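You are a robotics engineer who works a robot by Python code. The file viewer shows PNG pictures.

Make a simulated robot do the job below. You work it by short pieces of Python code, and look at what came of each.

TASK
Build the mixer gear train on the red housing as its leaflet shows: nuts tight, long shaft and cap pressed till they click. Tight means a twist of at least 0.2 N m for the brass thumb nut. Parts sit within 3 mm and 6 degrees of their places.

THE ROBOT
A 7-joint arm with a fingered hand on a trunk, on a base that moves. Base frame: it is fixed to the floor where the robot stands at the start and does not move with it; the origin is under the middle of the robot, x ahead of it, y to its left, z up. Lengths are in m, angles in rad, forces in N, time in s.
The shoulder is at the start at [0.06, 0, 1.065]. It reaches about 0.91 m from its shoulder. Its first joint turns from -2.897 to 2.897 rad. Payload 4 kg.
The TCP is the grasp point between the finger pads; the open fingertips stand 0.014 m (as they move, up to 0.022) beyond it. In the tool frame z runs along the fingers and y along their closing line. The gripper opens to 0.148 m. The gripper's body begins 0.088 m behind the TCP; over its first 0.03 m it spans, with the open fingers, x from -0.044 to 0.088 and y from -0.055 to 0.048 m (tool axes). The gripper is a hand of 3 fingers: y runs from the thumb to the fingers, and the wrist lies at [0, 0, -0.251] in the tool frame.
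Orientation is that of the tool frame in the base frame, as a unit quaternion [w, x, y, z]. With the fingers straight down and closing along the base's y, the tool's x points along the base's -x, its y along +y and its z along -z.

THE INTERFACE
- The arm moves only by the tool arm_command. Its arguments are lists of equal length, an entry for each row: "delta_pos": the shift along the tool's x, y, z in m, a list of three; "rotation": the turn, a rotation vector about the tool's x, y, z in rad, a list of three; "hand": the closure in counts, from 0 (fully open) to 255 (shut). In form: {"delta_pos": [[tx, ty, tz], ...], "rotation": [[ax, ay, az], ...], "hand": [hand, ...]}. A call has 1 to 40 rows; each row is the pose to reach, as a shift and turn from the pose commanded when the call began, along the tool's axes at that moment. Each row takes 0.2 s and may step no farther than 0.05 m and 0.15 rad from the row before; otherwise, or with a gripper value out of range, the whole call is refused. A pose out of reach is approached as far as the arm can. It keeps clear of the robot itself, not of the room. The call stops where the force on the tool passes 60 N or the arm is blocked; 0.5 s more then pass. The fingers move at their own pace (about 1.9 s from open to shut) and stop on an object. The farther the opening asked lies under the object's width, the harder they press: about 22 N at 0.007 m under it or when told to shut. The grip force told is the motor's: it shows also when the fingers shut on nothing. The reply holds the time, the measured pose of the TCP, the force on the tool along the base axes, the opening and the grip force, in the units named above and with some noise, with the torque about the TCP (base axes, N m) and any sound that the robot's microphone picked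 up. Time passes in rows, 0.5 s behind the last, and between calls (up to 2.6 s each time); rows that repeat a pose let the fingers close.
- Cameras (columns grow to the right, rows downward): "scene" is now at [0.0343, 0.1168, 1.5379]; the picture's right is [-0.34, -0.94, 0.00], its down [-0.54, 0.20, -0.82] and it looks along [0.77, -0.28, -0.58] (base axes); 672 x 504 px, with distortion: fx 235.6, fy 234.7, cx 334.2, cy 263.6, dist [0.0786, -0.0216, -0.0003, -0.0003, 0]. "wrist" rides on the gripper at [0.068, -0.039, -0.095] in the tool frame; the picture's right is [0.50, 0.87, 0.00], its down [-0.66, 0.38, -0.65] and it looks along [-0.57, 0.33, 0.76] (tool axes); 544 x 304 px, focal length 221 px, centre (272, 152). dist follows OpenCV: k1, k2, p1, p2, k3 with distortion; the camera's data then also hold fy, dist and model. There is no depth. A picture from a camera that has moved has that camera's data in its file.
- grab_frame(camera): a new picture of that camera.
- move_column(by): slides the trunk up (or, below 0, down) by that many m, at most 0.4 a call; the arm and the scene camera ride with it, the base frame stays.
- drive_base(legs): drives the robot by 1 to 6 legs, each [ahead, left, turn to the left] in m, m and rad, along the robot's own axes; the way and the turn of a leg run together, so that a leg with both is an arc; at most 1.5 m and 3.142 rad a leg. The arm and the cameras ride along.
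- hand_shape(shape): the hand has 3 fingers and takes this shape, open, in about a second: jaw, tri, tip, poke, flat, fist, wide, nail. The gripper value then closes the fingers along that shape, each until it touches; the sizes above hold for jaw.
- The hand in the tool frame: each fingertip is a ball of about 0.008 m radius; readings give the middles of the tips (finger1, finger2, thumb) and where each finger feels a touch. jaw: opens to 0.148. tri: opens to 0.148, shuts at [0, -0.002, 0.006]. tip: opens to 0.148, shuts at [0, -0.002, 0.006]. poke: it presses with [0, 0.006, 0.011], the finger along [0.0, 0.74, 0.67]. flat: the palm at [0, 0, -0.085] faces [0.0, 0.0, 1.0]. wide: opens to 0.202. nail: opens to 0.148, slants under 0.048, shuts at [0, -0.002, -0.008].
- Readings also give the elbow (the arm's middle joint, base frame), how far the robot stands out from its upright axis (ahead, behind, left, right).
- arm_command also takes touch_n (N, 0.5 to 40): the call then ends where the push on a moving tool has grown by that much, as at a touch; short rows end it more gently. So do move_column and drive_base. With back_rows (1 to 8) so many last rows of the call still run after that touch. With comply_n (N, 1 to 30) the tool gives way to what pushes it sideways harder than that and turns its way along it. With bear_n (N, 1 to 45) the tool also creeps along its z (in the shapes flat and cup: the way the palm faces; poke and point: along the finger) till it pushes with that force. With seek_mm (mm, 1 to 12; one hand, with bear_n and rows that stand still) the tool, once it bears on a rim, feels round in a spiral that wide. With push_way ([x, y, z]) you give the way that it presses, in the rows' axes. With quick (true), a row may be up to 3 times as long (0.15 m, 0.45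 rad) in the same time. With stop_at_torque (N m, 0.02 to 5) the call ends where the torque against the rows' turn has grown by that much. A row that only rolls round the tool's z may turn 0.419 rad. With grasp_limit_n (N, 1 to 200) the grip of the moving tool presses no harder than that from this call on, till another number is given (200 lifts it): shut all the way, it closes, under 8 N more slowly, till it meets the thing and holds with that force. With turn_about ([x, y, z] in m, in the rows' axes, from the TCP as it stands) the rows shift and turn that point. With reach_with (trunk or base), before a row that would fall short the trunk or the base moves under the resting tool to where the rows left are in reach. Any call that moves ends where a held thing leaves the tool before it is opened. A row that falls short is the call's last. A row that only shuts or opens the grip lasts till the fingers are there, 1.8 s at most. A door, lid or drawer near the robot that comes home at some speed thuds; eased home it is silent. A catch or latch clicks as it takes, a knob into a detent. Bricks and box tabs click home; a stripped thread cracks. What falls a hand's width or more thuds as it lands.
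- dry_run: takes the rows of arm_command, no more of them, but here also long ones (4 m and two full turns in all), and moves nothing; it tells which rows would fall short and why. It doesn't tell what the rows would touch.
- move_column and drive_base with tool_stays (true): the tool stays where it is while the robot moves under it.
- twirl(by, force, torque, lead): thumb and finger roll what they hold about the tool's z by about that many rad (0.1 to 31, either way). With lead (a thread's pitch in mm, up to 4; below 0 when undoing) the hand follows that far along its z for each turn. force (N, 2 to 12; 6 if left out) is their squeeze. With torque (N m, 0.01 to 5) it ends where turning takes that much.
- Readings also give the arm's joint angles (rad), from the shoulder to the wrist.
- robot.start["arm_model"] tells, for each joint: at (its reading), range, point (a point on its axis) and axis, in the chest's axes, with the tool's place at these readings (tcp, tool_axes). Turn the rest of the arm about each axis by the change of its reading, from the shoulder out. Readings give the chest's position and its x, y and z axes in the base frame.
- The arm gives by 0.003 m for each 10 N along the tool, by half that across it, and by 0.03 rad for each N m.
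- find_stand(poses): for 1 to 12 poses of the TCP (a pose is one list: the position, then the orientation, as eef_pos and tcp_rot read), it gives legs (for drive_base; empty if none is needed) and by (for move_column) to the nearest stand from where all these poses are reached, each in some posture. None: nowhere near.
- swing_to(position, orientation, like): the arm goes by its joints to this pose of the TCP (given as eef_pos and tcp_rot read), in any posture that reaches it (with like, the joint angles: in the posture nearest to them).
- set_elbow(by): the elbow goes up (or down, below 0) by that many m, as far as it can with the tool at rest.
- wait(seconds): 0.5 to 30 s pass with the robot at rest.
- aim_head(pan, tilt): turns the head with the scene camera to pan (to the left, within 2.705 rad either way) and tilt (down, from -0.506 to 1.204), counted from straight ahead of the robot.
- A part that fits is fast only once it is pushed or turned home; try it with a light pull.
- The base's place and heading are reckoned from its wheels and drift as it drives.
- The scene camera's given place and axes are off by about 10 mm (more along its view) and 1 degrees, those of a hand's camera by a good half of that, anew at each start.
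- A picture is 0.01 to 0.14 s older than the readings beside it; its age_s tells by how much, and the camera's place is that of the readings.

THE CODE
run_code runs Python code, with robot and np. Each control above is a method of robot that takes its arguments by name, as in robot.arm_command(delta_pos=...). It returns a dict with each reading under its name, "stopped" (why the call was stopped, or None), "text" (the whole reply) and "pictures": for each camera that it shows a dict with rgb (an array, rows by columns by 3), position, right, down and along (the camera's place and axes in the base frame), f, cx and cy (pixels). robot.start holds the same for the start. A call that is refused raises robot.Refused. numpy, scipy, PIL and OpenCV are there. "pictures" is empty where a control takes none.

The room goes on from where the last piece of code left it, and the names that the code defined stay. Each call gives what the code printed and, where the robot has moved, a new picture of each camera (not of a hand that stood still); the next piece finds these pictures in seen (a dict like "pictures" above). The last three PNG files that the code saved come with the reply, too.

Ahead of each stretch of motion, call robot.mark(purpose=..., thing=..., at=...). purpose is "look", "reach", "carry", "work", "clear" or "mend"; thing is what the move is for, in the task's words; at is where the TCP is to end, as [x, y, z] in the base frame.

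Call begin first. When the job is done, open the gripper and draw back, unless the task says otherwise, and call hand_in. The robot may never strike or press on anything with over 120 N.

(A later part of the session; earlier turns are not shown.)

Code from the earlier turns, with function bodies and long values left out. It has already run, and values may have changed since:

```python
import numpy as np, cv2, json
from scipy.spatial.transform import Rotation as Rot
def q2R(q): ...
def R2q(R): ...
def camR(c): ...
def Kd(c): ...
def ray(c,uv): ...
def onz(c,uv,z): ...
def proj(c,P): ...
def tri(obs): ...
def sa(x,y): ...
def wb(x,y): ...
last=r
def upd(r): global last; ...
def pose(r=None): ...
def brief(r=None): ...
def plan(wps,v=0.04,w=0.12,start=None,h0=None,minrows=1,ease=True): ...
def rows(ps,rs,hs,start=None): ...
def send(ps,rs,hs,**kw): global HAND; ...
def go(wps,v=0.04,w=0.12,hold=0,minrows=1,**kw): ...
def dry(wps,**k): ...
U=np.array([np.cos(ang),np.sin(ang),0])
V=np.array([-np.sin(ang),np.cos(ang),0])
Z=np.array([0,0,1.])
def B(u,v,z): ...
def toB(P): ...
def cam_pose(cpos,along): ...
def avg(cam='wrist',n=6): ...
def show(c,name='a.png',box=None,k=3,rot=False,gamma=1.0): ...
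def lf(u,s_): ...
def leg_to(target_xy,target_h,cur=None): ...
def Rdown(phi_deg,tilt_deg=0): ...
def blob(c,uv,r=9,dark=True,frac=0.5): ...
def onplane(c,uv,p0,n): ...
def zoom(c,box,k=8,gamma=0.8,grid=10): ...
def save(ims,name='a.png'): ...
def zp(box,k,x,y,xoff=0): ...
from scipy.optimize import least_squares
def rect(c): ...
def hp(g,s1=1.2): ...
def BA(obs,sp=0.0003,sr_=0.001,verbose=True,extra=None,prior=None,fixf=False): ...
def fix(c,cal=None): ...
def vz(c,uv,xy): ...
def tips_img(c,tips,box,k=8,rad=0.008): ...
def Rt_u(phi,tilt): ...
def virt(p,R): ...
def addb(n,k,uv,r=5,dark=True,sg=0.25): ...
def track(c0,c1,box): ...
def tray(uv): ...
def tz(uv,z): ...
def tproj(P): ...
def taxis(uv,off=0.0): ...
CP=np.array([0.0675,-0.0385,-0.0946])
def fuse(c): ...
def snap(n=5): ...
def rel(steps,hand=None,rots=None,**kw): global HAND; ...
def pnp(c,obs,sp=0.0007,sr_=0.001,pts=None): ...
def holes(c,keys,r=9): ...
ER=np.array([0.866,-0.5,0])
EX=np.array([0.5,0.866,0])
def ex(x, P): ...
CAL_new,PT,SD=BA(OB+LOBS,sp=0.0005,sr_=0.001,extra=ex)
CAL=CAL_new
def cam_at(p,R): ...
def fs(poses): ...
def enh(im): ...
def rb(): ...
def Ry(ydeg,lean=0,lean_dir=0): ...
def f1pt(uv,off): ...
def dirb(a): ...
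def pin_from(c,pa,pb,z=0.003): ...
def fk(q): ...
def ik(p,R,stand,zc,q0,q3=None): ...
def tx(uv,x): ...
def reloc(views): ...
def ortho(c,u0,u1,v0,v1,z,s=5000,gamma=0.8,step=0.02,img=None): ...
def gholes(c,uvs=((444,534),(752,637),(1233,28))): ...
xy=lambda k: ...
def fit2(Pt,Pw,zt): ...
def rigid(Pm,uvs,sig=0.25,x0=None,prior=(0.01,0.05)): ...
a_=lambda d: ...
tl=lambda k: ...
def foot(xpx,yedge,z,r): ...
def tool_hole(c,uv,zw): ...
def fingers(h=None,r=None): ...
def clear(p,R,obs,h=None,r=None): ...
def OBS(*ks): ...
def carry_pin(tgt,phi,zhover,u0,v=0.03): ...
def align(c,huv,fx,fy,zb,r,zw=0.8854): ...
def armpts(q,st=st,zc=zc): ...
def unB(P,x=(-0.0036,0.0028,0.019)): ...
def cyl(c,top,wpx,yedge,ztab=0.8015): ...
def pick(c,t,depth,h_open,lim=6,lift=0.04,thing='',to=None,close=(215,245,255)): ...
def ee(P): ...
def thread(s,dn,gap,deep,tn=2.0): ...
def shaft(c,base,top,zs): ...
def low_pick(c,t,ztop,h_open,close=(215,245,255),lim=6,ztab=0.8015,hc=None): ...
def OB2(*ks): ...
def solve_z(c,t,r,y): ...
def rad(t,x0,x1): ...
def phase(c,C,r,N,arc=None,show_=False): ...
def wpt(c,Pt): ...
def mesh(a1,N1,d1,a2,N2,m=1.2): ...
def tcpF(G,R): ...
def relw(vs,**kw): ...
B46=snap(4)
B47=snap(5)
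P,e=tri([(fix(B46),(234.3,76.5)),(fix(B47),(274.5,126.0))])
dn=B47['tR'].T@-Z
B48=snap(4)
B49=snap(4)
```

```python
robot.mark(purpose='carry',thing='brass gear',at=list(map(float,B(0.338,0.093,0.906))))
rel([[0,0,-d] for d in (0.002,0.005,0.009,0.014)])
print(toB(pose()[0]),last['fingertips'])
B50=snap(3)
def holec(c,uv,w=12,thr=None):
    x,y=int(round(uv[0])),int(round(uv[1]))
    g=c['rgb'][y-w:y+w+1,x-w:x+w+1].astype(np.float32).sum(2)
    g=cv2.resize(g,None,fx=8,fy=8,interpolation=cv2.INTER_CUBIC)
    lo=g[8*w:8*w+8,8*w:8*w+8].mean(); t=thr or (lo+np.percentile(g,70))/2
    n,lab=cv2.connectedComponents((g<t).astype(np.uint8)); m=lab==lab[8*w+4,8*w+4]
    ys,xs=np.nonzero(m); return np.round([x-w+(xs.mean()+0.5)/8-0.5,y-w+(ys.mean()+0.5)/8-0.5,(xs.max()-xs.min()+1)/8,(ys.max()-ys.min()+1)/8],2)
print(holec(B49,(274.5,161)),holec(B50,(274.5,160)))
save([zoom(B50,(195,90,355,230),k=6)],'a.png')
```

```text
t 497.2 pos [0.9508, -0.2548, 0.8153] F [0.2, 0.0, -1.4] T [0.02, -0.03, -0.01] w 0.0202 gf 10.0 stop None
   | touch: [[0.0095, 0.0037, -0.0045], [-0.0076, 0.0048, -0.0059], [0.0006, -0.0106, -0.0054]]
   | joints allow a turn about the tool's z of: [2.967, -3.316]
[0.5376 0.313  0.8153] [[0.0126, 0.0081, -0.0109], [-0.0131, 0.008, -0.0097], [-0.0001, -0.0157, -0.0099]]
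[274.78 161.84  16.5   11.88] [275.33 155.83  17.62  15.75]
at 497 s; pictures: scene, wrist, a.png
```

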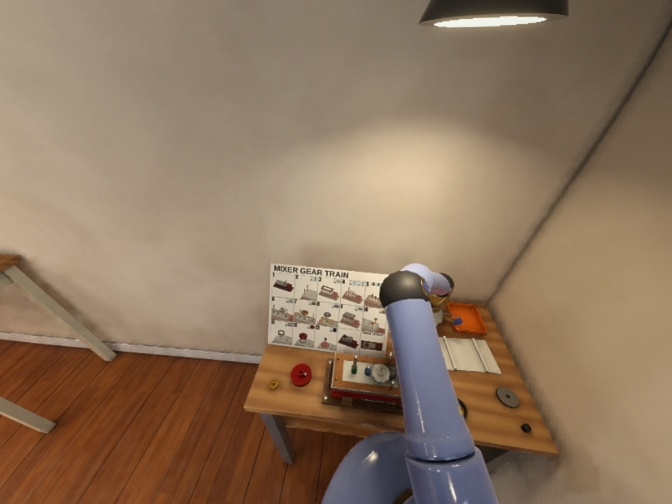

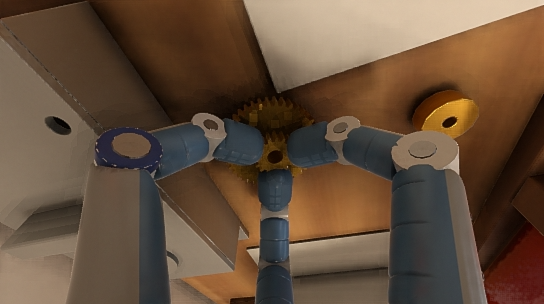

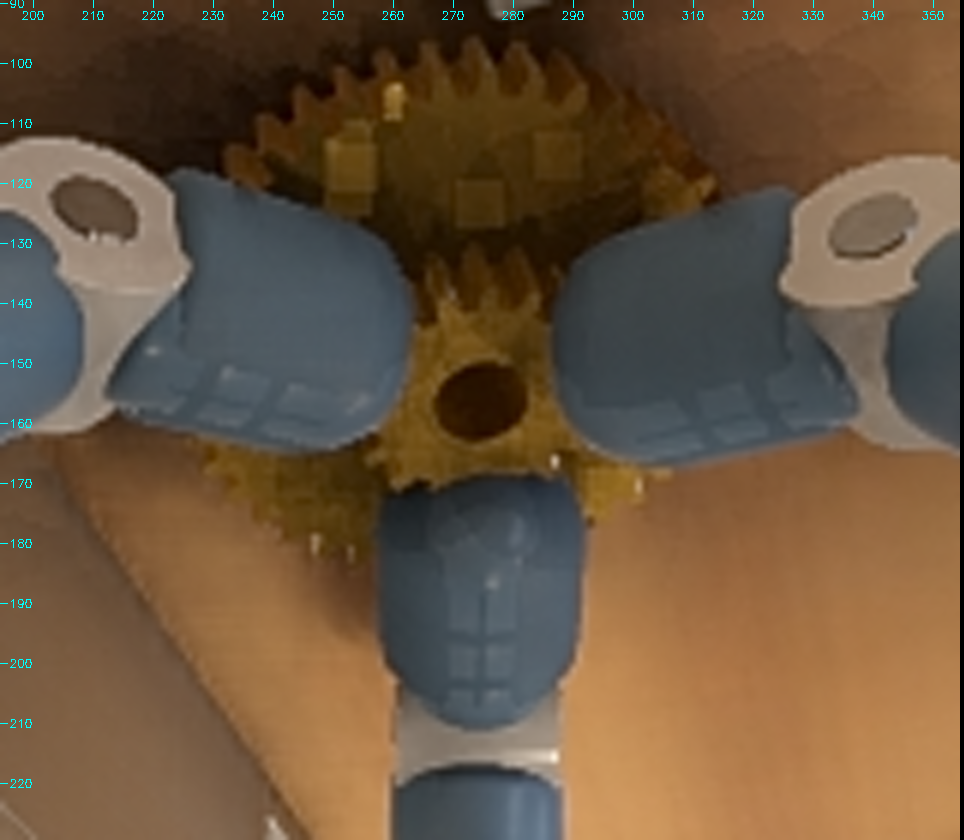

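```python
ims=[]
for i in range(2):
    upd(robot.wait(seconds=2)); brief(); print(last['fingertips'])
    c=snap(3); print(holec(c,(275,156),w=9)); ims.append(zoom(c,(215,85,335,215),k=5))
B51=c
save(ims,'a.png')
```

```text
t 499.2 pos [0.9507, -0.2548, 0.8152] F [-0.4, -0.3, -1.6] T [0.01, 0.0, -0.01] w 0.0194 gf 9.7 stop None
   | mean force: [0.13, 0.09, -1.87]
   | touch: [[0.0085, 0.0034, -0.0037], [-0.0082, 0.0026, -0.0042], [0.0004, -0.011, -0.0033]]
[[0.0132, 0.0074, -0.0101], [-0.0131, 0.008, -0.0097], [-0.0001, -0.0157, -0.0099]]
[274.51 155.31  15.38  12.75]
t 501.2 pos [0.9507, -0.2548, 0.8152] F [0.8, 0.6, -0.9] T [0.0, -0.01, -0.02] w 0.0176 gf 10.2 stop None
   | mean force: [-0.05, 0.01, -1.6]
   | touch: [[0.009, 0.0048, -0.002], [-0.0086, 0.0024, -0.0017], [0.001, -0.0108, -0.002]]
[[0.0132, 0.0074, -0.0101], [-0.0134, 0.0064, -0.0088], [0.0001, -0.0158, -0.009]]
[273.74 152.94  14.12  11.12]
at 501 s; pictures: scene, wrist, a.png
```

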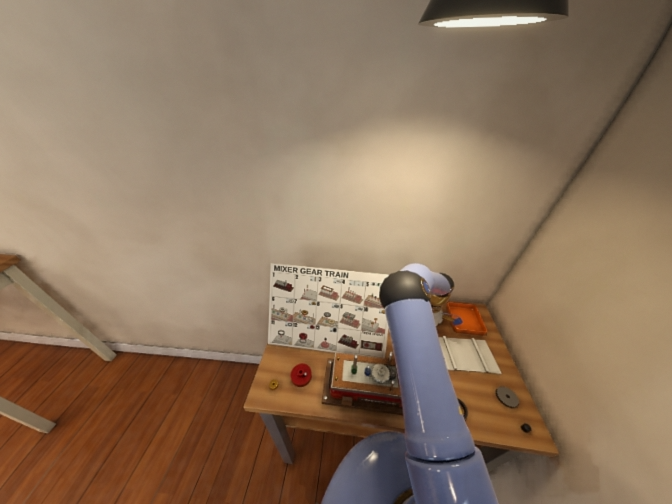

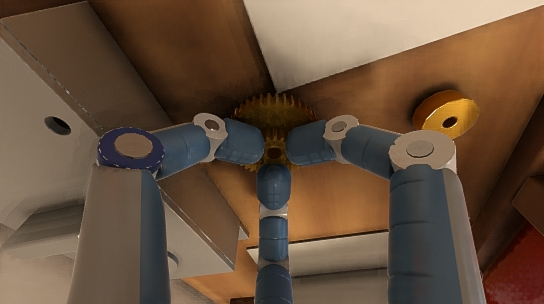

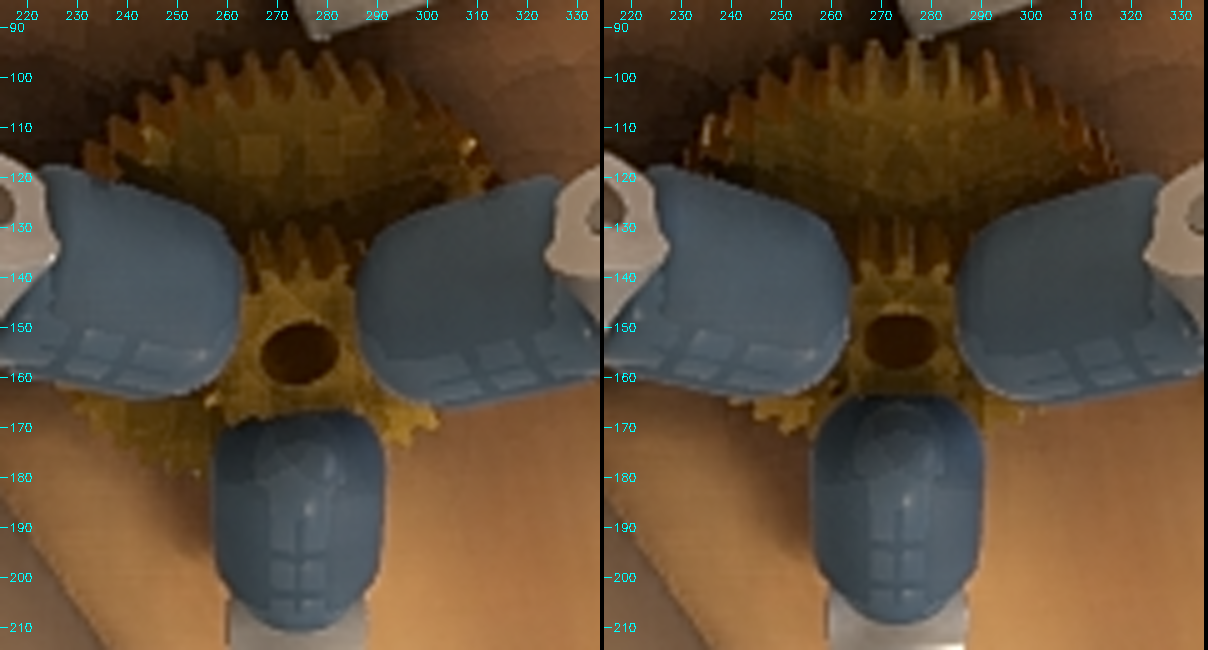

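```python
ims=[]
for i in range(2):
    upd(robot.wait(seconds=2)); brief(); print(last['fingertips'])
    c=snap(3); print(holec(c,(274,152),w=9)); ims.append(zoom(c,(215,85,335,215),k=5))
B52=c
save(ims,'a.png')
```

```text
t 503.2 pos [0.9507, -0.2548, 0.8152] F [0.1, 0.2, -2.2] T [0.03, -0.02, 0.03] w 0.0176 gf 9.9 stop None
   | mean force: [0.01, -0.1, -1.53]
   | touch: [[0.0087, 0.0041, -0.0017], [-0.0094, 0.0028, -0.002], [0.0014, -0.0114, -0.003]]
[[0.0132, 0.0074, -0.0101], [-0.0134, 0.0064, -0.0088], [0.0001, -0.0158, -0.009]]
[273.6  154.42  15.5   14.12]
t 505.2 pos [0.9507, -0.2548, 0.8152] F [0.4, -0.2, -2.2] T [-0.03, -0.01, 0.0] w 0.017 gf 9.9 stop None
   | mean force: [0.11, -0.04, -1.6]
   | touch: [[0.009, 0.0035, -0.0029], [-0.0096, 0.0021, -0.002], [-0.0001, -0.0108, -0.0032]]
[[0.0137, 0.0071, -0.0105], [-0.0134, 0.0064, -0.0088], [0.0001, -0.0158, -0.009]]
[273.57 153.73  15.25  14.75]
at 505 s; pictures: scene, wrist, a.png
```

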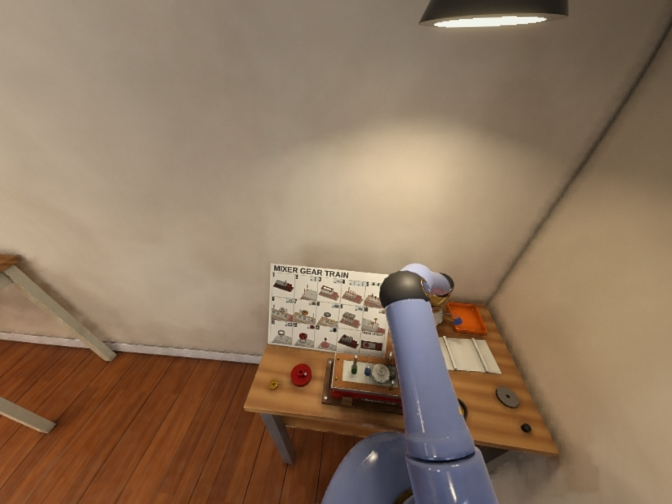

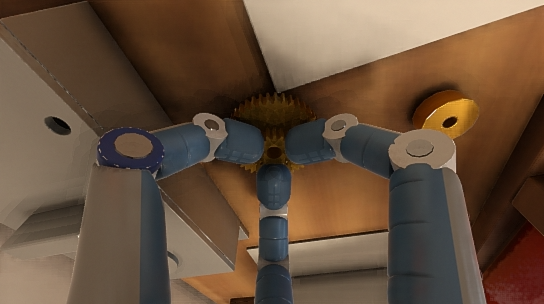

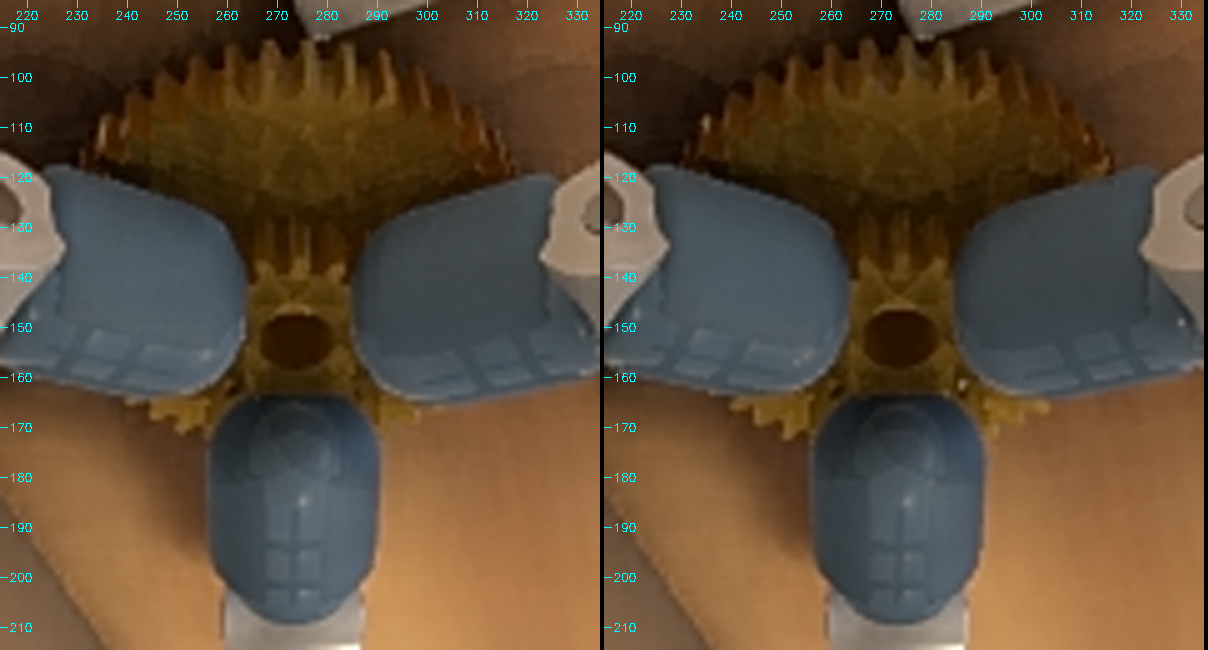

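```python
def gear_overlay(c,C,rv,box=(215,85,335,215),k=7,specs=((0,0.004),(0,0.012),(0.008,0.0264),(0.016,0.0264))):
    im=zoom(c,box,k=k,gamma=0.65); R=Rot.from_rotvec(rv).as_matrix(); a=np.radians(np.arange(0,360,4))
    for dz,r in specs:
        P=C+(np.c_[r*np.cos(a),r*np.sin(a),np.full_like(a,dz)])@R.T
        for q in tproj(P): cv2.circle(im,(int((q[0]-box[0]+0.5)*k),int((q[1]-box[1]+0.5)*k)),1,(0,255,0) if dz!=0.016 else (255,0,255),-1)
    return im
def fit_gear(pts,hole,x0):
    def f(x):
        C=x[:3];R=Rot.from_rotvec([x[3],x[4],0]).as_matrix();n=R[:,2];out=list(tproj(C)[0]-hole)
        for uv,dz,r in pts:
            o,v=tray(uv);Q=C+n*dz;P=o+v*((Q-o)@n)/(v@n);out.append((np.linalg.norm(P-Q)-r)*1800)
        return np.array(out)
    s=least_squares(f,x0,x_scale=[1e-3]*3+[0.03]*2); return s.x,np.round(s.fun,2)
C49=tz((274.8,161.8),-0.012)
print(ee(C49))
C52=tz((273.7,152.2),-0.005); print(ee(C52))
save([gear_overlay(B49,C49,[0,0,0],k=5),gear_overlay(B52,C52,[0,0,0],k=5)],'a.png')
```

```text
ER -0.71 EX -0.22 z -12.00
ER -0.11 EX -0.77 z -5.00
at 505 s; pictures: a.png
```

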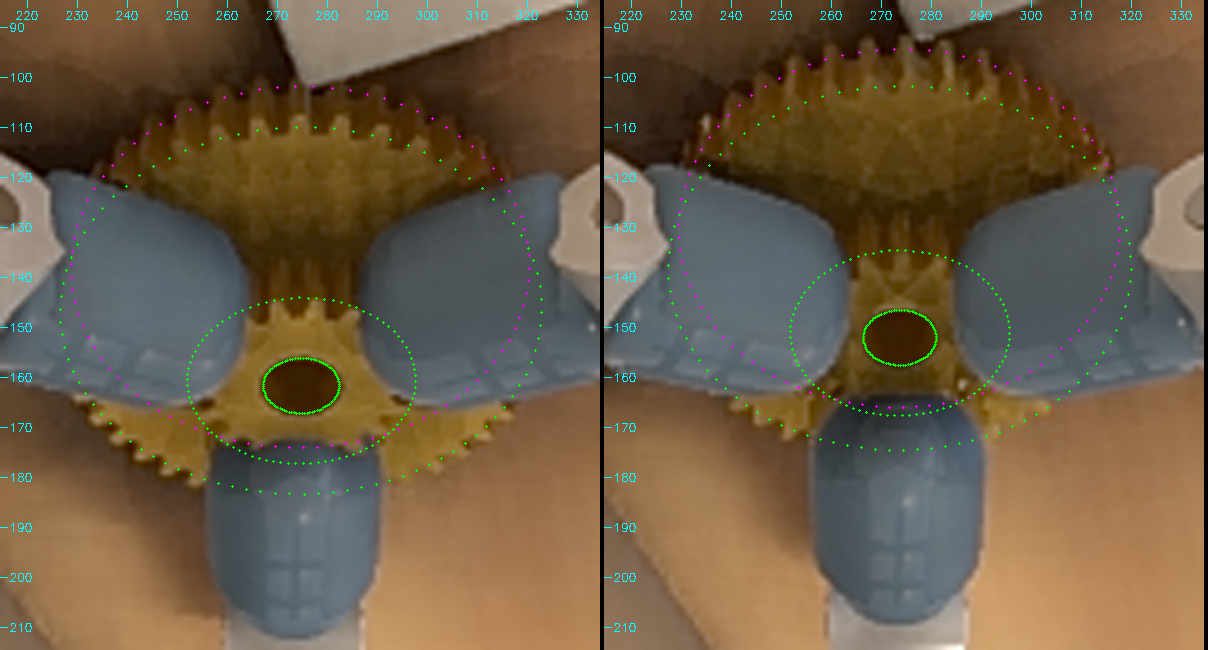

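```python
R90=Rdown(90); p0=pose()[0]; b0=toB(p0)
hov=PT['sM']*[1,1,0]+Z*0.995-R90@np.array([C52[0],C52[1],0])
wp=[(B(b0[0],b0[1]-0.012,0.845),Rdown(163),255),(B(0.52,0.21,0.925),Rdown(138),255),(B(0.45,0.125,0.985),Rdown(108),255),(hov,R90,255)]
ps,rs,hs=plan(wp,0.025,0.1); print(len(ps))
for p_ in ps[::2]: print(np.round(toB(p_),3),end=' ')
r=dry(wp,v=0.025,w=0.1)
```

```text
18
[0.538 0.309 0.826] [0.537 0.285 0.865] [0.531 0.247 0.897] [0.52  0.21  0.925] [0.502 0.176 0.952] [0.475 0.143 0.975] [0.44  0.121 0.987] [0.398 0.105 0.992] [0.349 0.094 0.995] every row is in reach
fingertips at the last pose, as now bent (base frame): [[0.659, -0.371, 1.007], [0.682, -0.356, 1.006], [0.684, -0.382, 1.006]]
at 505 s; pictures: scene, wrist
```

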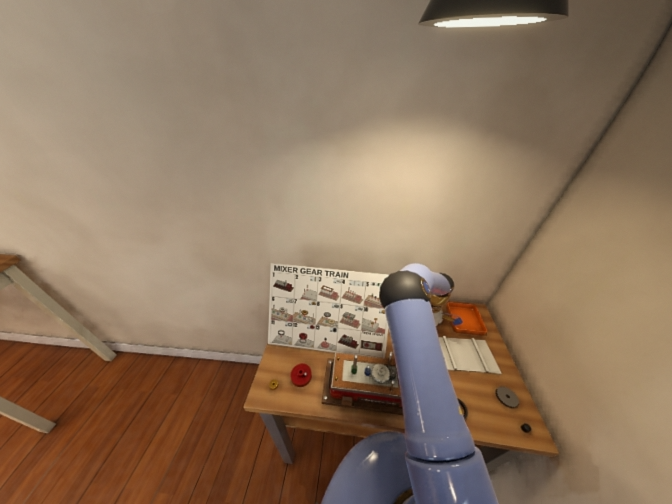

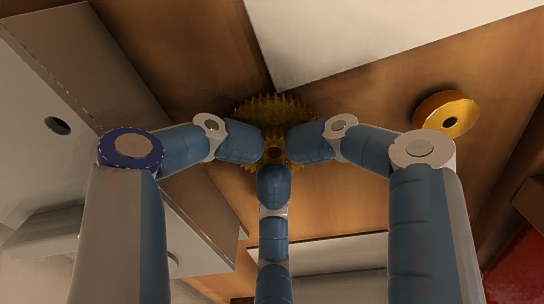

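```python
r=go(wp,v=0.025,w=0.1)
print(toB(pose()[0]),last['joint angles'],last['fingertips'])
B53=snap(4); show(B53,'a.png',k=2); save([zoom(B53,(195,40,355,200),k=6)],'b.png')
```

```text
t 509.2 pos [0.6739, -0.3692, 0.9971] F [-0.4, -0.7, -1.8] T [0.03, 0.01, -0.02] w 0.0169 gf 10.1 stop None
   | touch: [[0.0088, 0.0038, -0.0023], [-0.0077, 0.0062, -0.0015], [0.0012, -0.011, -0.0014]]
   | joints allow a turn about the tool's z of: [1.745, -5.061]
[0.3362 0.0912 0.9971] [-1.59, 0.77, -1.6, 2.238, -2.26, -1.127, 1.595] [[0.0124, 0.0072, -0.0096], [-0.0132, 0.006, -0.01], [0.0001, -0.0158, -0.009]]
at 509 s; pictures: scene, wrist, a.png, b.png
```

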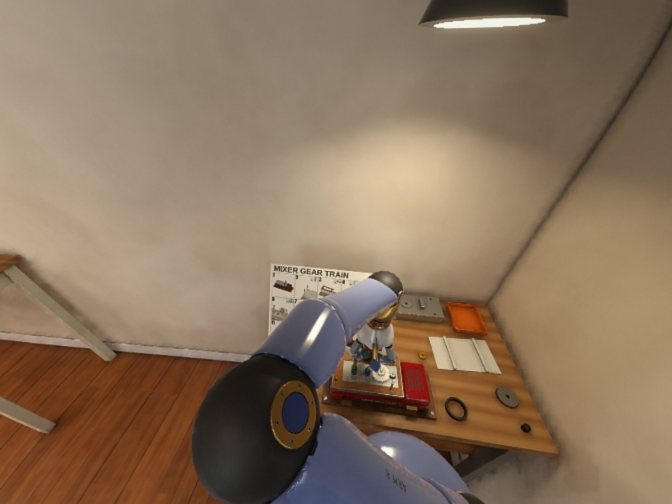

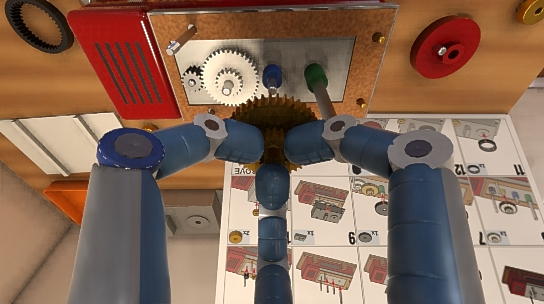

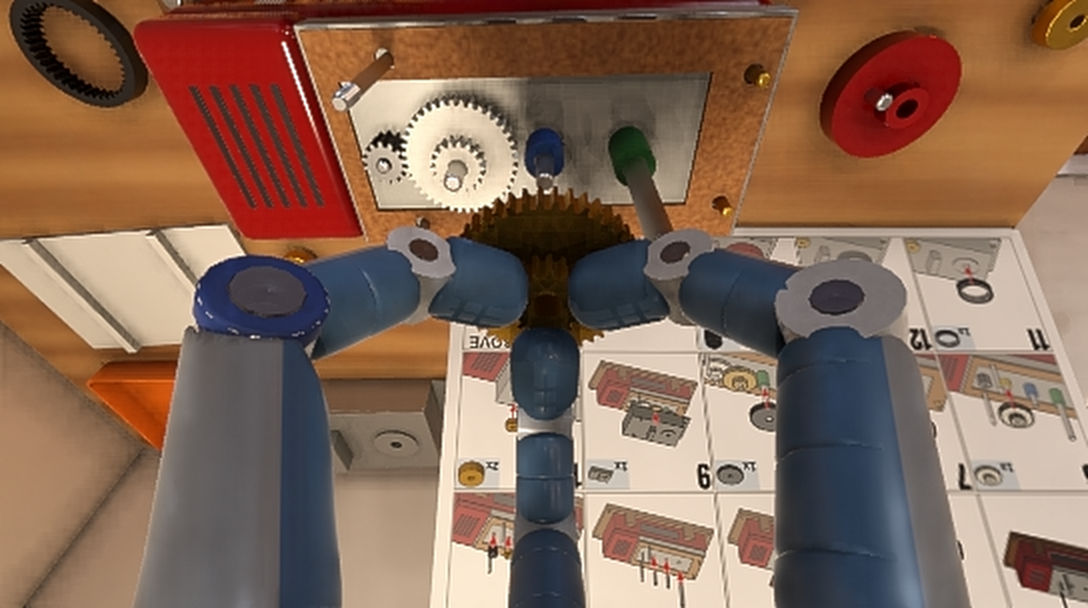

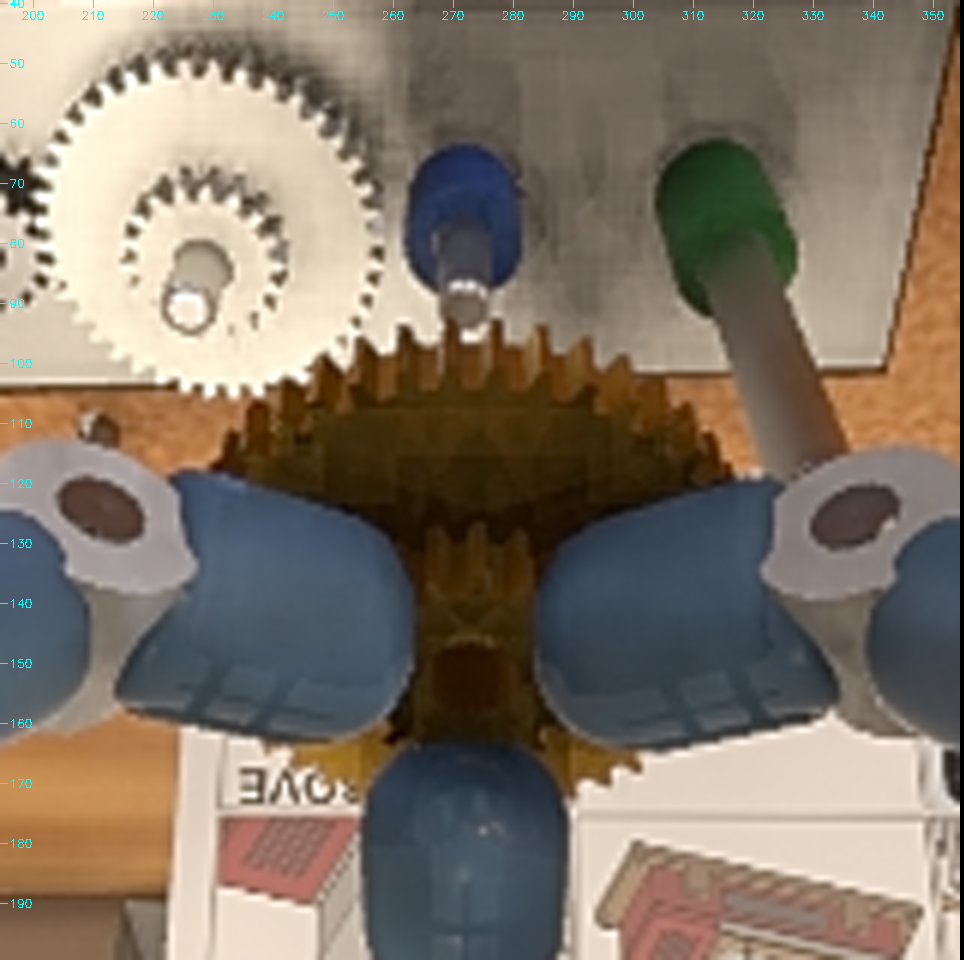

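```python
c=B53; dn=c['tR'].T@-Z; print('dn',dn, toB(c['tp']))
for z in (0.921,0.923,0.925):
    t=tool_hole(c,(271.7,89.9),z); print(z,ee(t),toB(wpt(c,t)))
print('blue top',ee(tool_hole(c,(272.0,79.8),0.9025)), 'base', ee(tool_hole(c,(271.4,72.2),0.8854)))
print('sR top',toB(onz(fix(c),(225.6,90.8),0.923)),'hub',toB(onz(fix(c),(227.6,83.8),0.9105)))
C53=tz((272.7,151.9),-0.005); print(ee(C53))
save([gear_overlay(c,C53,[0,0,0],k=7,specs=((0,0.004),(0.008,0.0272),(0.0163,0.0272))),zoom(c,(205,55,255,110),k=14,gamma=1.6)],'a.png')
```

```text
dn [ 0.0016 -0.0027  1.    ] [0.3363 0.0916 0.9965]
0.921 ER -1.81 EX -1.87 z 75.45 [0.3381 0.0936 0.921 ]
0.923 ER -0.86 EX -1.88 z 73.45 [0.3381 0.0927 0.923 ]
0.925 ER 0.09 EX -1.89 z 71.45 [0.3381 0.0917 0.925 ]
blue top ER -1.00 EX -1.62 z 93.95 base ER -0.81 EX -2.18 z 111.05
sR top [0.3759 0.0937 0.923 ] hub [0.3761 0.0933 0.9105]
ER 0.10 EX -1.32 z -5.00
at 509 s; pictures: a.png
```

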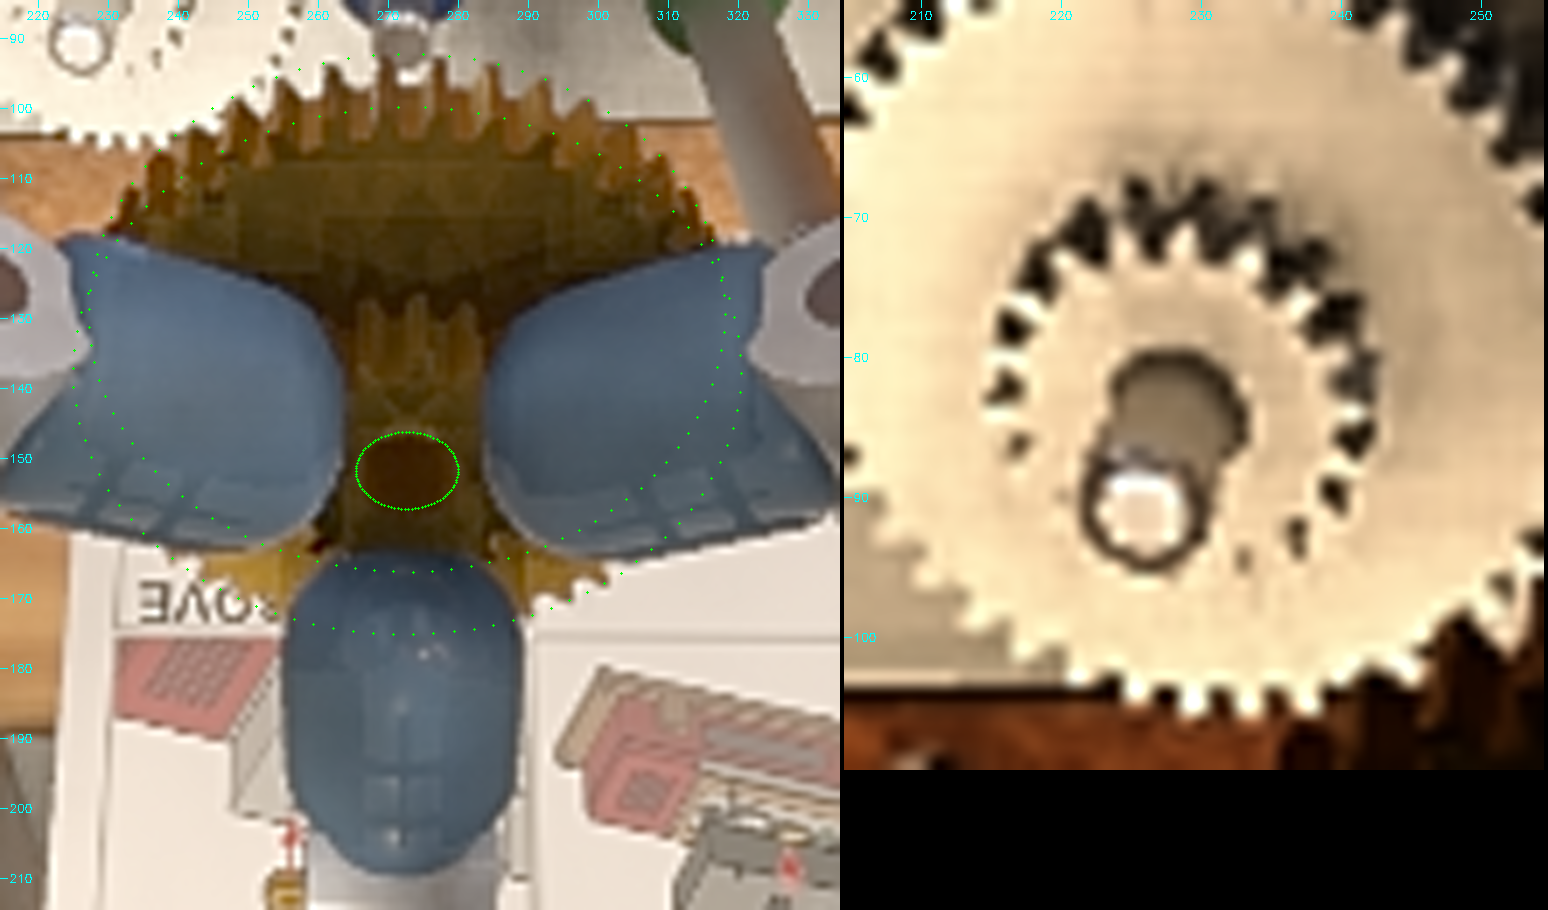

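```python
Cw=onz(fix(c),(227.5,83.6),0.9105)
for arc in (None,(150,390),(150,250)):
    print(arc,phase(c,Cw,(0.0105,0.011,0.0115,0.012),18,arc=arc))
def bang(P,C): d=P-C; return np.degrees(np.arctan2(d@V,d@U))
for uv in [(228.5,71.3),(224.2,71.2),(233.2,72.8),(240.5,84.0),(215.5,84.0),(239.8,88.0)]:
    P=onz(fix(c),uv,0.9105); print(uv,round(bang(P,Cw)%20,1),round(np.linalg.norm(P-Cw),4))
Cb=wpt(c,C53+[0,0,0.0163]); A=[]
for uv in [(255.0,95.4),(262.2,93.6),(269.7,92.5),(277.3,92.6),(284.7,93.5),(292.0,95.4)]:
    P=wpt(c,tz(uv,0.0113)); a=bang(P,Cb); A.append(a); print(uv,round(a,2),round(a%(360/42),2),round(np.linalg.norm(P-Cb),4))
print(np.diff(A))
```

```text
power {14: 0.27, 15: 0.1, 16: 0.5, 17: 0.56, 18: 1.0, 19: 0.89, 20: 0.38, 21: 0.23, 22: 0.02}
None -1.5919324293046786
power {14: 0.14, 15: 0.19, 16: 0.59, 17: 0.95, 18: 1.0, 19: 0.74, 20: 0.38, 21: 0.15, 22: 0.08}
(150, 390) -2.633948612646331
power {14: 0.26, 15: 0.41, 16: 0.62, 17: 0.81, 18: 0.95, 19: 1.0, 20: 0.94, 21: 0.8, 22: 0.59}
(150, 250) -2.4692906470082367
(228.5, 71.3) 18.6 0.0109
(224.2, 71.2) 17.5 0.0109
(233.2, 72.8) 18.0 0.0112
(240.5, 84.0) 18.6 0.0112
(215.5, 84.0) 2.4 0.0104
(239.8, 88.0) 18.9 0.011
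(255.0, 95.4) -69.26 7.88 0.0271
(262.2, 93.6) -77.68 8.04 0.027
(269.7, 92.5) -86.14 8.15 0.0271
(277.3, 92.6) -94.56 8.29 0.0271
(284.7, 93.5) -102.85 0.0 0.0272
(292.0, 95.4) -111.35 0.07 0.0274
[-8.4158 -8.4634 -8.4245 -8.2912 -8.4988]
at 509 s; pictures: none, as the robot has not moved
```

```python
Cd=onz(fix(B46),(234.3,76.5),0.8166); Cd[2]=0.8085
print(phase(B46,Cd,(0.0245,0.025,0.0255,0.026),42))
Cd=onz(fix(B47),(274.5,126.0),0.8166); Cd[2]=0.8085
print(phase(B47,Cd,(0.0245,0.025,0.0255,0.026),42))
d1=bang(Cw,wpt(c,tool_hole(c,(271.7,89.9),0.923))); print('d1',d1)
turn=mesh(8.2,42,d1,-1.7,18); print('turn',turn)
```

```text
power {38: 0.05, 39: 0.02, 40: 0.16, 41: 0.45, 42: 1.0, 43: 0.9, 44: 0.12, 45: 0.04, 46: 0.08}
2.088722565800611
power {38: 0.06, 39: 0.12, 40: 0.19, 41: 0.57, 42: 1.0, 43: 0.83, 44: 0.17, 45: 0.09, 46: 0.23}
2.499660822347367
d1 0.665729454856279
turn -2.2346722073481726
at 509 s; pictures: none, as the robot has not moved
```

```python
def bestN(c,C,rs,Ns,span=0.002,arc=(0,360)):
    g=c['rgb'].astype(np.float32).mean(2);a=np.radians(np.arange(arc[0],arc[1],0.5));out={}
    for du in np.arange(-span,span+1e-9,0.00025):
        for dv in np.arange(-span,span+1e-9,0.00025):
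            vals=0
            for rr in rs:
                P=C+du*U+dv*V+rr*(np.cos(a)[:,None]*U+np.sin(a)[:,None]*V)
                q=tproj((P-c['tp'])@c['tR']).astype(np.float32)
                vals=vals+cv2.remap(g,q[None,:,0],q[None,:,1],cv2.INTER_CUBIC)[0]
            vals=vals-vals.mean()
            for n in Ns:
                F=(vals*np.exp(1j*n*a)).mean()/len(rs)
                if n not in out or abs(F)>out[n][0]: out[n]=(round(abs(F),2),round(du*1e3,2),round(dv*1e3,2),round(np.degrees(np.angle(F))/n,2))
    return out
Cd=onz(fix(B46),(234.3,76.5),0.8166); Cd[2]=0.8085
print(bestN(B46,Cd,(0.025,0.0255,0.026),range(40,46)))
print(bestN(c,Cw,(0.0105,0.011,0.0115),range(16,21),span=0.001))
```

```text
{40: (np.float64(8.71), np.float64(1.25), np.float64(1.0), np.float64(0.15)), 41: (np.float64(9.2), np.float64(1.0), np.float64(0.5), np.float64(1.49)), 42: (np.float64(7.85), np.float64(0.5), np.float64(0.25), np.float64(2.05)), 43: (np.float64(5.56), np.float64(-0.25), np.float64(0.0), np.float64(2.46)), 44: (np.float64(3.85), np.float64(-1.5), np.float64(1.25), np.float64(0.97)), 45: (np.float64(2.58), np.float64(-1.0), np.float64(1.0), np.float64(3.74))}
{16: (np.float64(10.84), np.float64(0.25), np.float64(0.0), np.float64(7.27)), 17: (np.float64(25.18), np.float64(-1.0), np.float64(-0.25), np.float64(7.27)), 18: (np.float64(26.77), np.float64(-0.75), np.float64(0.5), np.float64(1.0)), 19: (np.float64(19.62), np.float64(-0.25), np.float64(1.0), np.float64(-5.72)), 20: (np.float64(13.57), np.float64(0.5), np.float64(1.0), np.float64(4.07))}
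at 509 s; pictures: none, as the robot has not moved
```

```python
def unwrap(c,C,r0,r1,k=4,nr=70):
    a=np.radians(np.arange(0,360,1/k));rs=np.linspace(r1,r0,nr)
    P=C+(rs[:,None,None]*(np.cos(a)[None,:,None]*U+np.sin(a)[None,:,None]*V))
    q=tproj((P.reshape(-1,3)-c['tp'])@c['tR']).reshape(nr,len(a),2).astype(np.float32)
    im=np.clip(cv2.remap(c['rgb'].astype(np.float32),q[...,0],q[...,1],cv2.INTER_CUBIC),0,255).astype(np.uint8).copy()
    for d in range(0,360,30): cv2.line(im,(d*k,nr-8),(d*k,nr),(0,255,255),1); cv2.putText(im,str(d),(d*k+2,nr-2),0,0.4,(0,255,255),1)
    return im
Cd=onz(fix(B46),(234.3,76.5),0.8166); Cd[2]=0.8085
u1=unwrap(B46,Cd,0.019,0.030)
Cd2=onz(fix(B47),(274.5,126.0),0.8166); Cd2[2]=0.8085
u2=unwrap(B47,Cd2,0.019,0.030)
u3=unwrap(c,Cw,0.006,0.016)
u4=unwrap(B46,onz(fix(B46),(234.3,76.5),0.8166),0.006,0.016)
save(np.vstack([u1,u2,u3,u4]),'a.png')
```

```text
at 509 s; pictures: a.png
```

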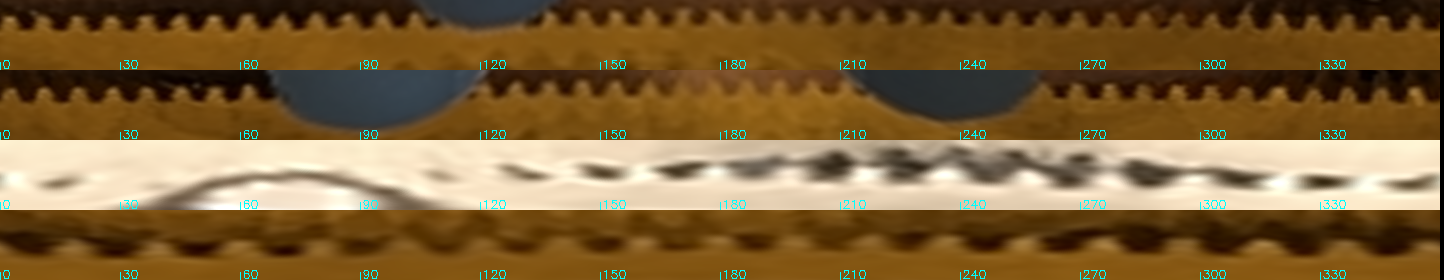

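```python
from scipy.ndimage import gaussian_filter1d
def localphase(im,rows_,N):
    s=im[rows_[0]:rows_[1]].astype(float).sum(2).mean(0); s=s-gaussian_filter1d(s,20,mode='wrap')
    a=np.radians(np.arange(len(s))/4.); z=s*np.exp(-1j*N*a)
    z=gaussian_filter1d(z.real,30,mode='wrap')+1j*gaussian_filter1d(z.imag,30,mode='wrap')
    return np.round(np.unwrap(np.angle(z))[::60]/2/np.pi,2),np.round(abs(z[::60]))
print(*localphase(u1,(14,28),43),sep='\n'); print(*localphase(u2,(14,28),43),sep='\n')
print(mesh(-86.2,43,d1,178.6,18))
```

```text
[-0.26 -0.28 -0.33 -0.36 -0.38 -0.42 -0.42 -0.41 -0.42 -0.42 -0.4  -0.39 -0.38 -0.33 -0.27 -0.24 -0.2  -0.16 -0.17 -0.17 -0.18 -0.18 -0.19 -0.23]
[53. 54. 55. 63. 64. 60. 57. 38.  8. 31. 45. 44. 34. 28. 30. 32. 35. 38. 39. 35. 37. 49. 49. 47.]
[-0.28 -0.32 -0.36 -0.39 -0.42 -0.46 -0.93 -0.76 -0.39 -0.39 -0.38 -0.37 -0.31 -0.26 -0.28 -0.25  0.03 -0.1  -0.14 -0.14 -0.16 -0.16 -0.21 -0.24]
[44. 43. 45. 47. 49. 11.  0.  0. 24. 46. 43. 30. 19. 24. 22.  1.  0. 14. 48. 49. 46. 46. 42. 44.]
-0.17652333148295307
at 509 s; pictures: none, as the robot has not moved
```

```python
print(CAL,CP)
save([zoom(B49,(240,92,310,122),k=14,gamma=0.7),],'a.png')
save([zoom(B53,(240,85,310,115),k=14,gamma=0.7),],'b.png')
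save([zoom(B48,(240,92,310,122),k=14,gamma=0.7),],'c.png')
```

```text
[-0.003  -0.0003 -0.0026 -0.0029  0.004  -0.0076 -0.0083 -0.7068 -0.3819] [ 0.0675 -0.0385 -0.0946]
at 509 s; pictures: a.png, b.png, c.png
```

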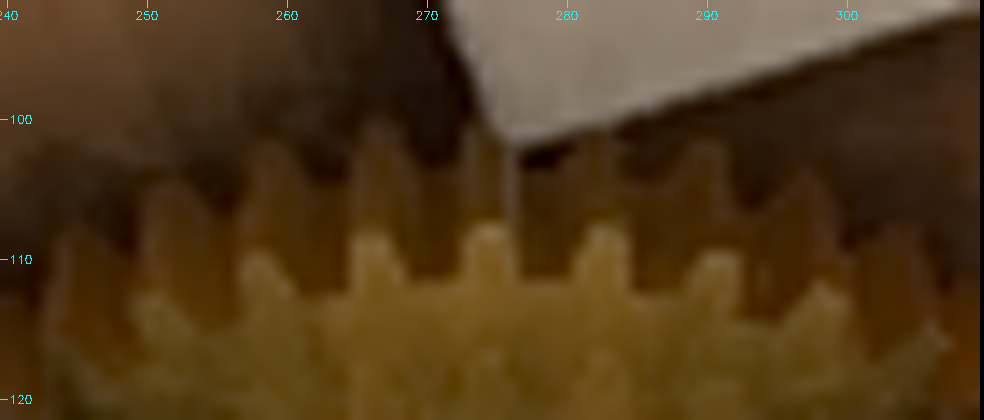

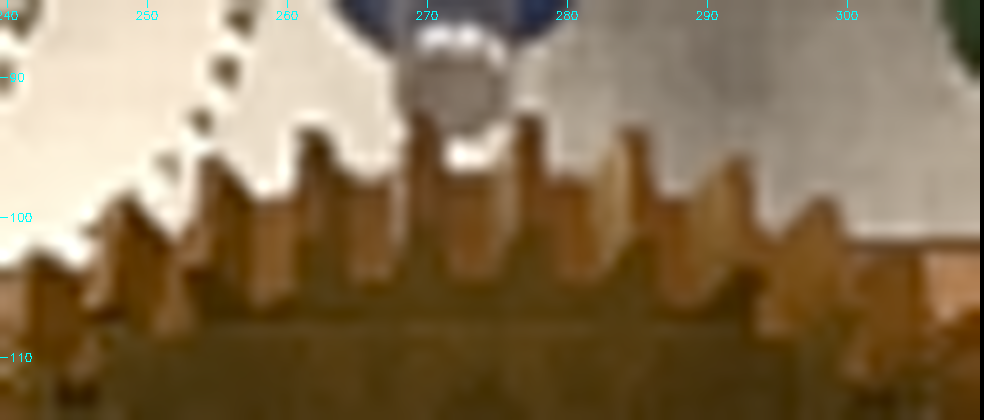

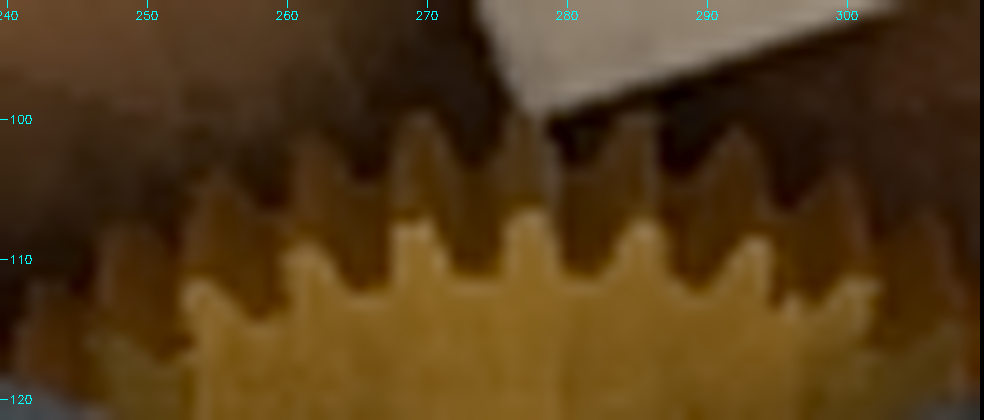

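```python
def px(L,x0,y0,k=14): return [(x0+X/k-0.5,y0+Y/k-0.5) for X,Y in L]
D={'48':dict(top=list(zip(range(-3,4),px([(197,283),(303,248),(413,224),(530,213),(648,223),(757,240),(862,282)],240,92))),
  bot=list(zip((-3,-2,-1,1,2,3),px([(218,172),(313,133),(419,113),(637,112),(740,130),(838,172)],240,92))),hole=(276.7,159.7),far=[(232.2,161.7),(255.5,179.7),(291.2,180.7),(320.7,160.7)]),
 '49':dict(top=list(zip(range(-3,4),px([(148,292),(258,255),(371,232),(488,226),(606,228),(720,254),(828,289)],240,92))),
  bot=list(zip((-4,-3,-2,-1,2,3),px([(80,228),(172,178),(272,143),(380,122),(710,143),(808,170)],240,92))),hole=(274.8,161.8),far=[(253.5,181.3),(294.7,180.5)]),
 '53':dict(top=[],bot=list(zip(range(-4,6),px([(40,255),(125,200),(215,158),(315,130),(423,116),(529,116),(633,130),(737,157),(825,200),(908,250)],240,85))),hole=(272.7,151.9),far=[(251.7,171.7),(290.2,172.2),(301.0,167.2)])}
def gres(d,C,rv,ph,r,td,hh):
    R=Rot.from_rotvec(rv).as_matrix();n=R[:,2];o=list(tproj(C-n*hh)[0]-d['hole'])
    for key,dz in (('top',0),('bot',td)):
        for i,uv in d[key]:
            a=ph+i*2*np.pi/43; P=C+n*dz+R@(r*(np.cos(a)*ER+np.sin(a)*EX)); o+=list(tproj(P)[0]-uv)
    for uv in d['far']:
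        oo,v=tray(uv);P=oo+v*((C-oo)@n)/(v@n);o.append((np.linalg.norm(P-C)-r)*1200)
    return o
def F(x):
    r,td,hh=x[:3]
    return np.r_[gres(D['48'],x[3:6],[0,0,0],x[6],r,td,hh),gres(D['49'],x[7:10],[0,0,0],x[10],r,td,hh),gres(D['53'],x[11:14],[x[15],x[16],0],x[14],r,td,hh),(x[5]+0.0005)*2000,x[15]*8,x[16]*8]
s=least_squares(F,[0.028,0.008,0.008,0,0,0,0,0,0,-0.002,0,0,0,0.005,0,0,0],x_scale='jac');x=s.x
print('r,td,hh',x[:3]*1e3,'rms',np.sqrt(np.mean(s.fun**2)))
print(ee(x[3:6]),ee(x[7:10]),ee(x[11:14]),np.degrees(x[14:17]),sep='\n')
n53=Rot.from_rotvec([x[15],x[16],0]).as_matrix()[:,2]; Gb=x[11:14]+n53*x[1]; print('bottom',ee(Gb),'hub top',ee(x[11:14]-n53*x[2]))
```

```text
r,td,hh [27.8536  8.1227  8.1193] rms 0.20816286717676846
ER -2.50 EX 0.90 z -0.50
ER -1.65 EX -0.29 z -2.63
ER -1.70 EX -1.16 z 5.16
[-3.8695  1.2057 -0.1759]
bottom ER -1.64 EX -1.32 z 13.28 hub top ER -1.77 EX -1.00 z -2.96
at 509 s; pictures: none, as the robot has not moved
```

```python
t=tool_hole(c,(271.7,89.9),0.923); G=ER*-0.0012+EX*-0.0012+np.array([0,0,0.0127])
gap=t[2]-G[2]; s=(t-dn*gap-G)*[1,1,0]; print(ee(s),gap)
thread(s,dn,gap,0.0235,tn=2.5)
print(last['fingertips'])
B54=snap(4); show(B54,'a.png',k=2); save([zoom(B54,(175,60,375,220),k=5,gamma=0.7)],'b.png')
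```

```text
ER 0.17 EX -0.59 z 0.00 0.06075230691234508
t 512.9 pos [0.675, -0.3691, 0.9358] F [-0.4, -0.5, -1.2] T [-0.01, 0.0, 0.02] w 0.017 gf 10.3 stop stopped in row 13: the force on the tool changed by as much as was asked; the commanded pose now lies on the row's line, as far along as the tool got
   | touch: [[0.0087, 0.0039, -0.0016], [-0.0091, 0.0044, -0.0028], [0.001, -0.0111, -0.0024]]
   | joints allow a turn about the tool's z of: [1.745, -5.061]
   | stopped in row 13: the force on the tool changed by as much as was asked; the commanded pose now lies on the row's line, as far along as the tool got
went 0.06130000000000002 past gap 0.0005476930876549407 [0.3371 0.0918 0.9358]
[[0.0124, 0.0072, -0.0096], [-0.0121, 0.0063, -0.0096], [0.0001, -0.0158, -0.009]]
at 513 s; pictures: scene, wrist, a.png, b.png
```

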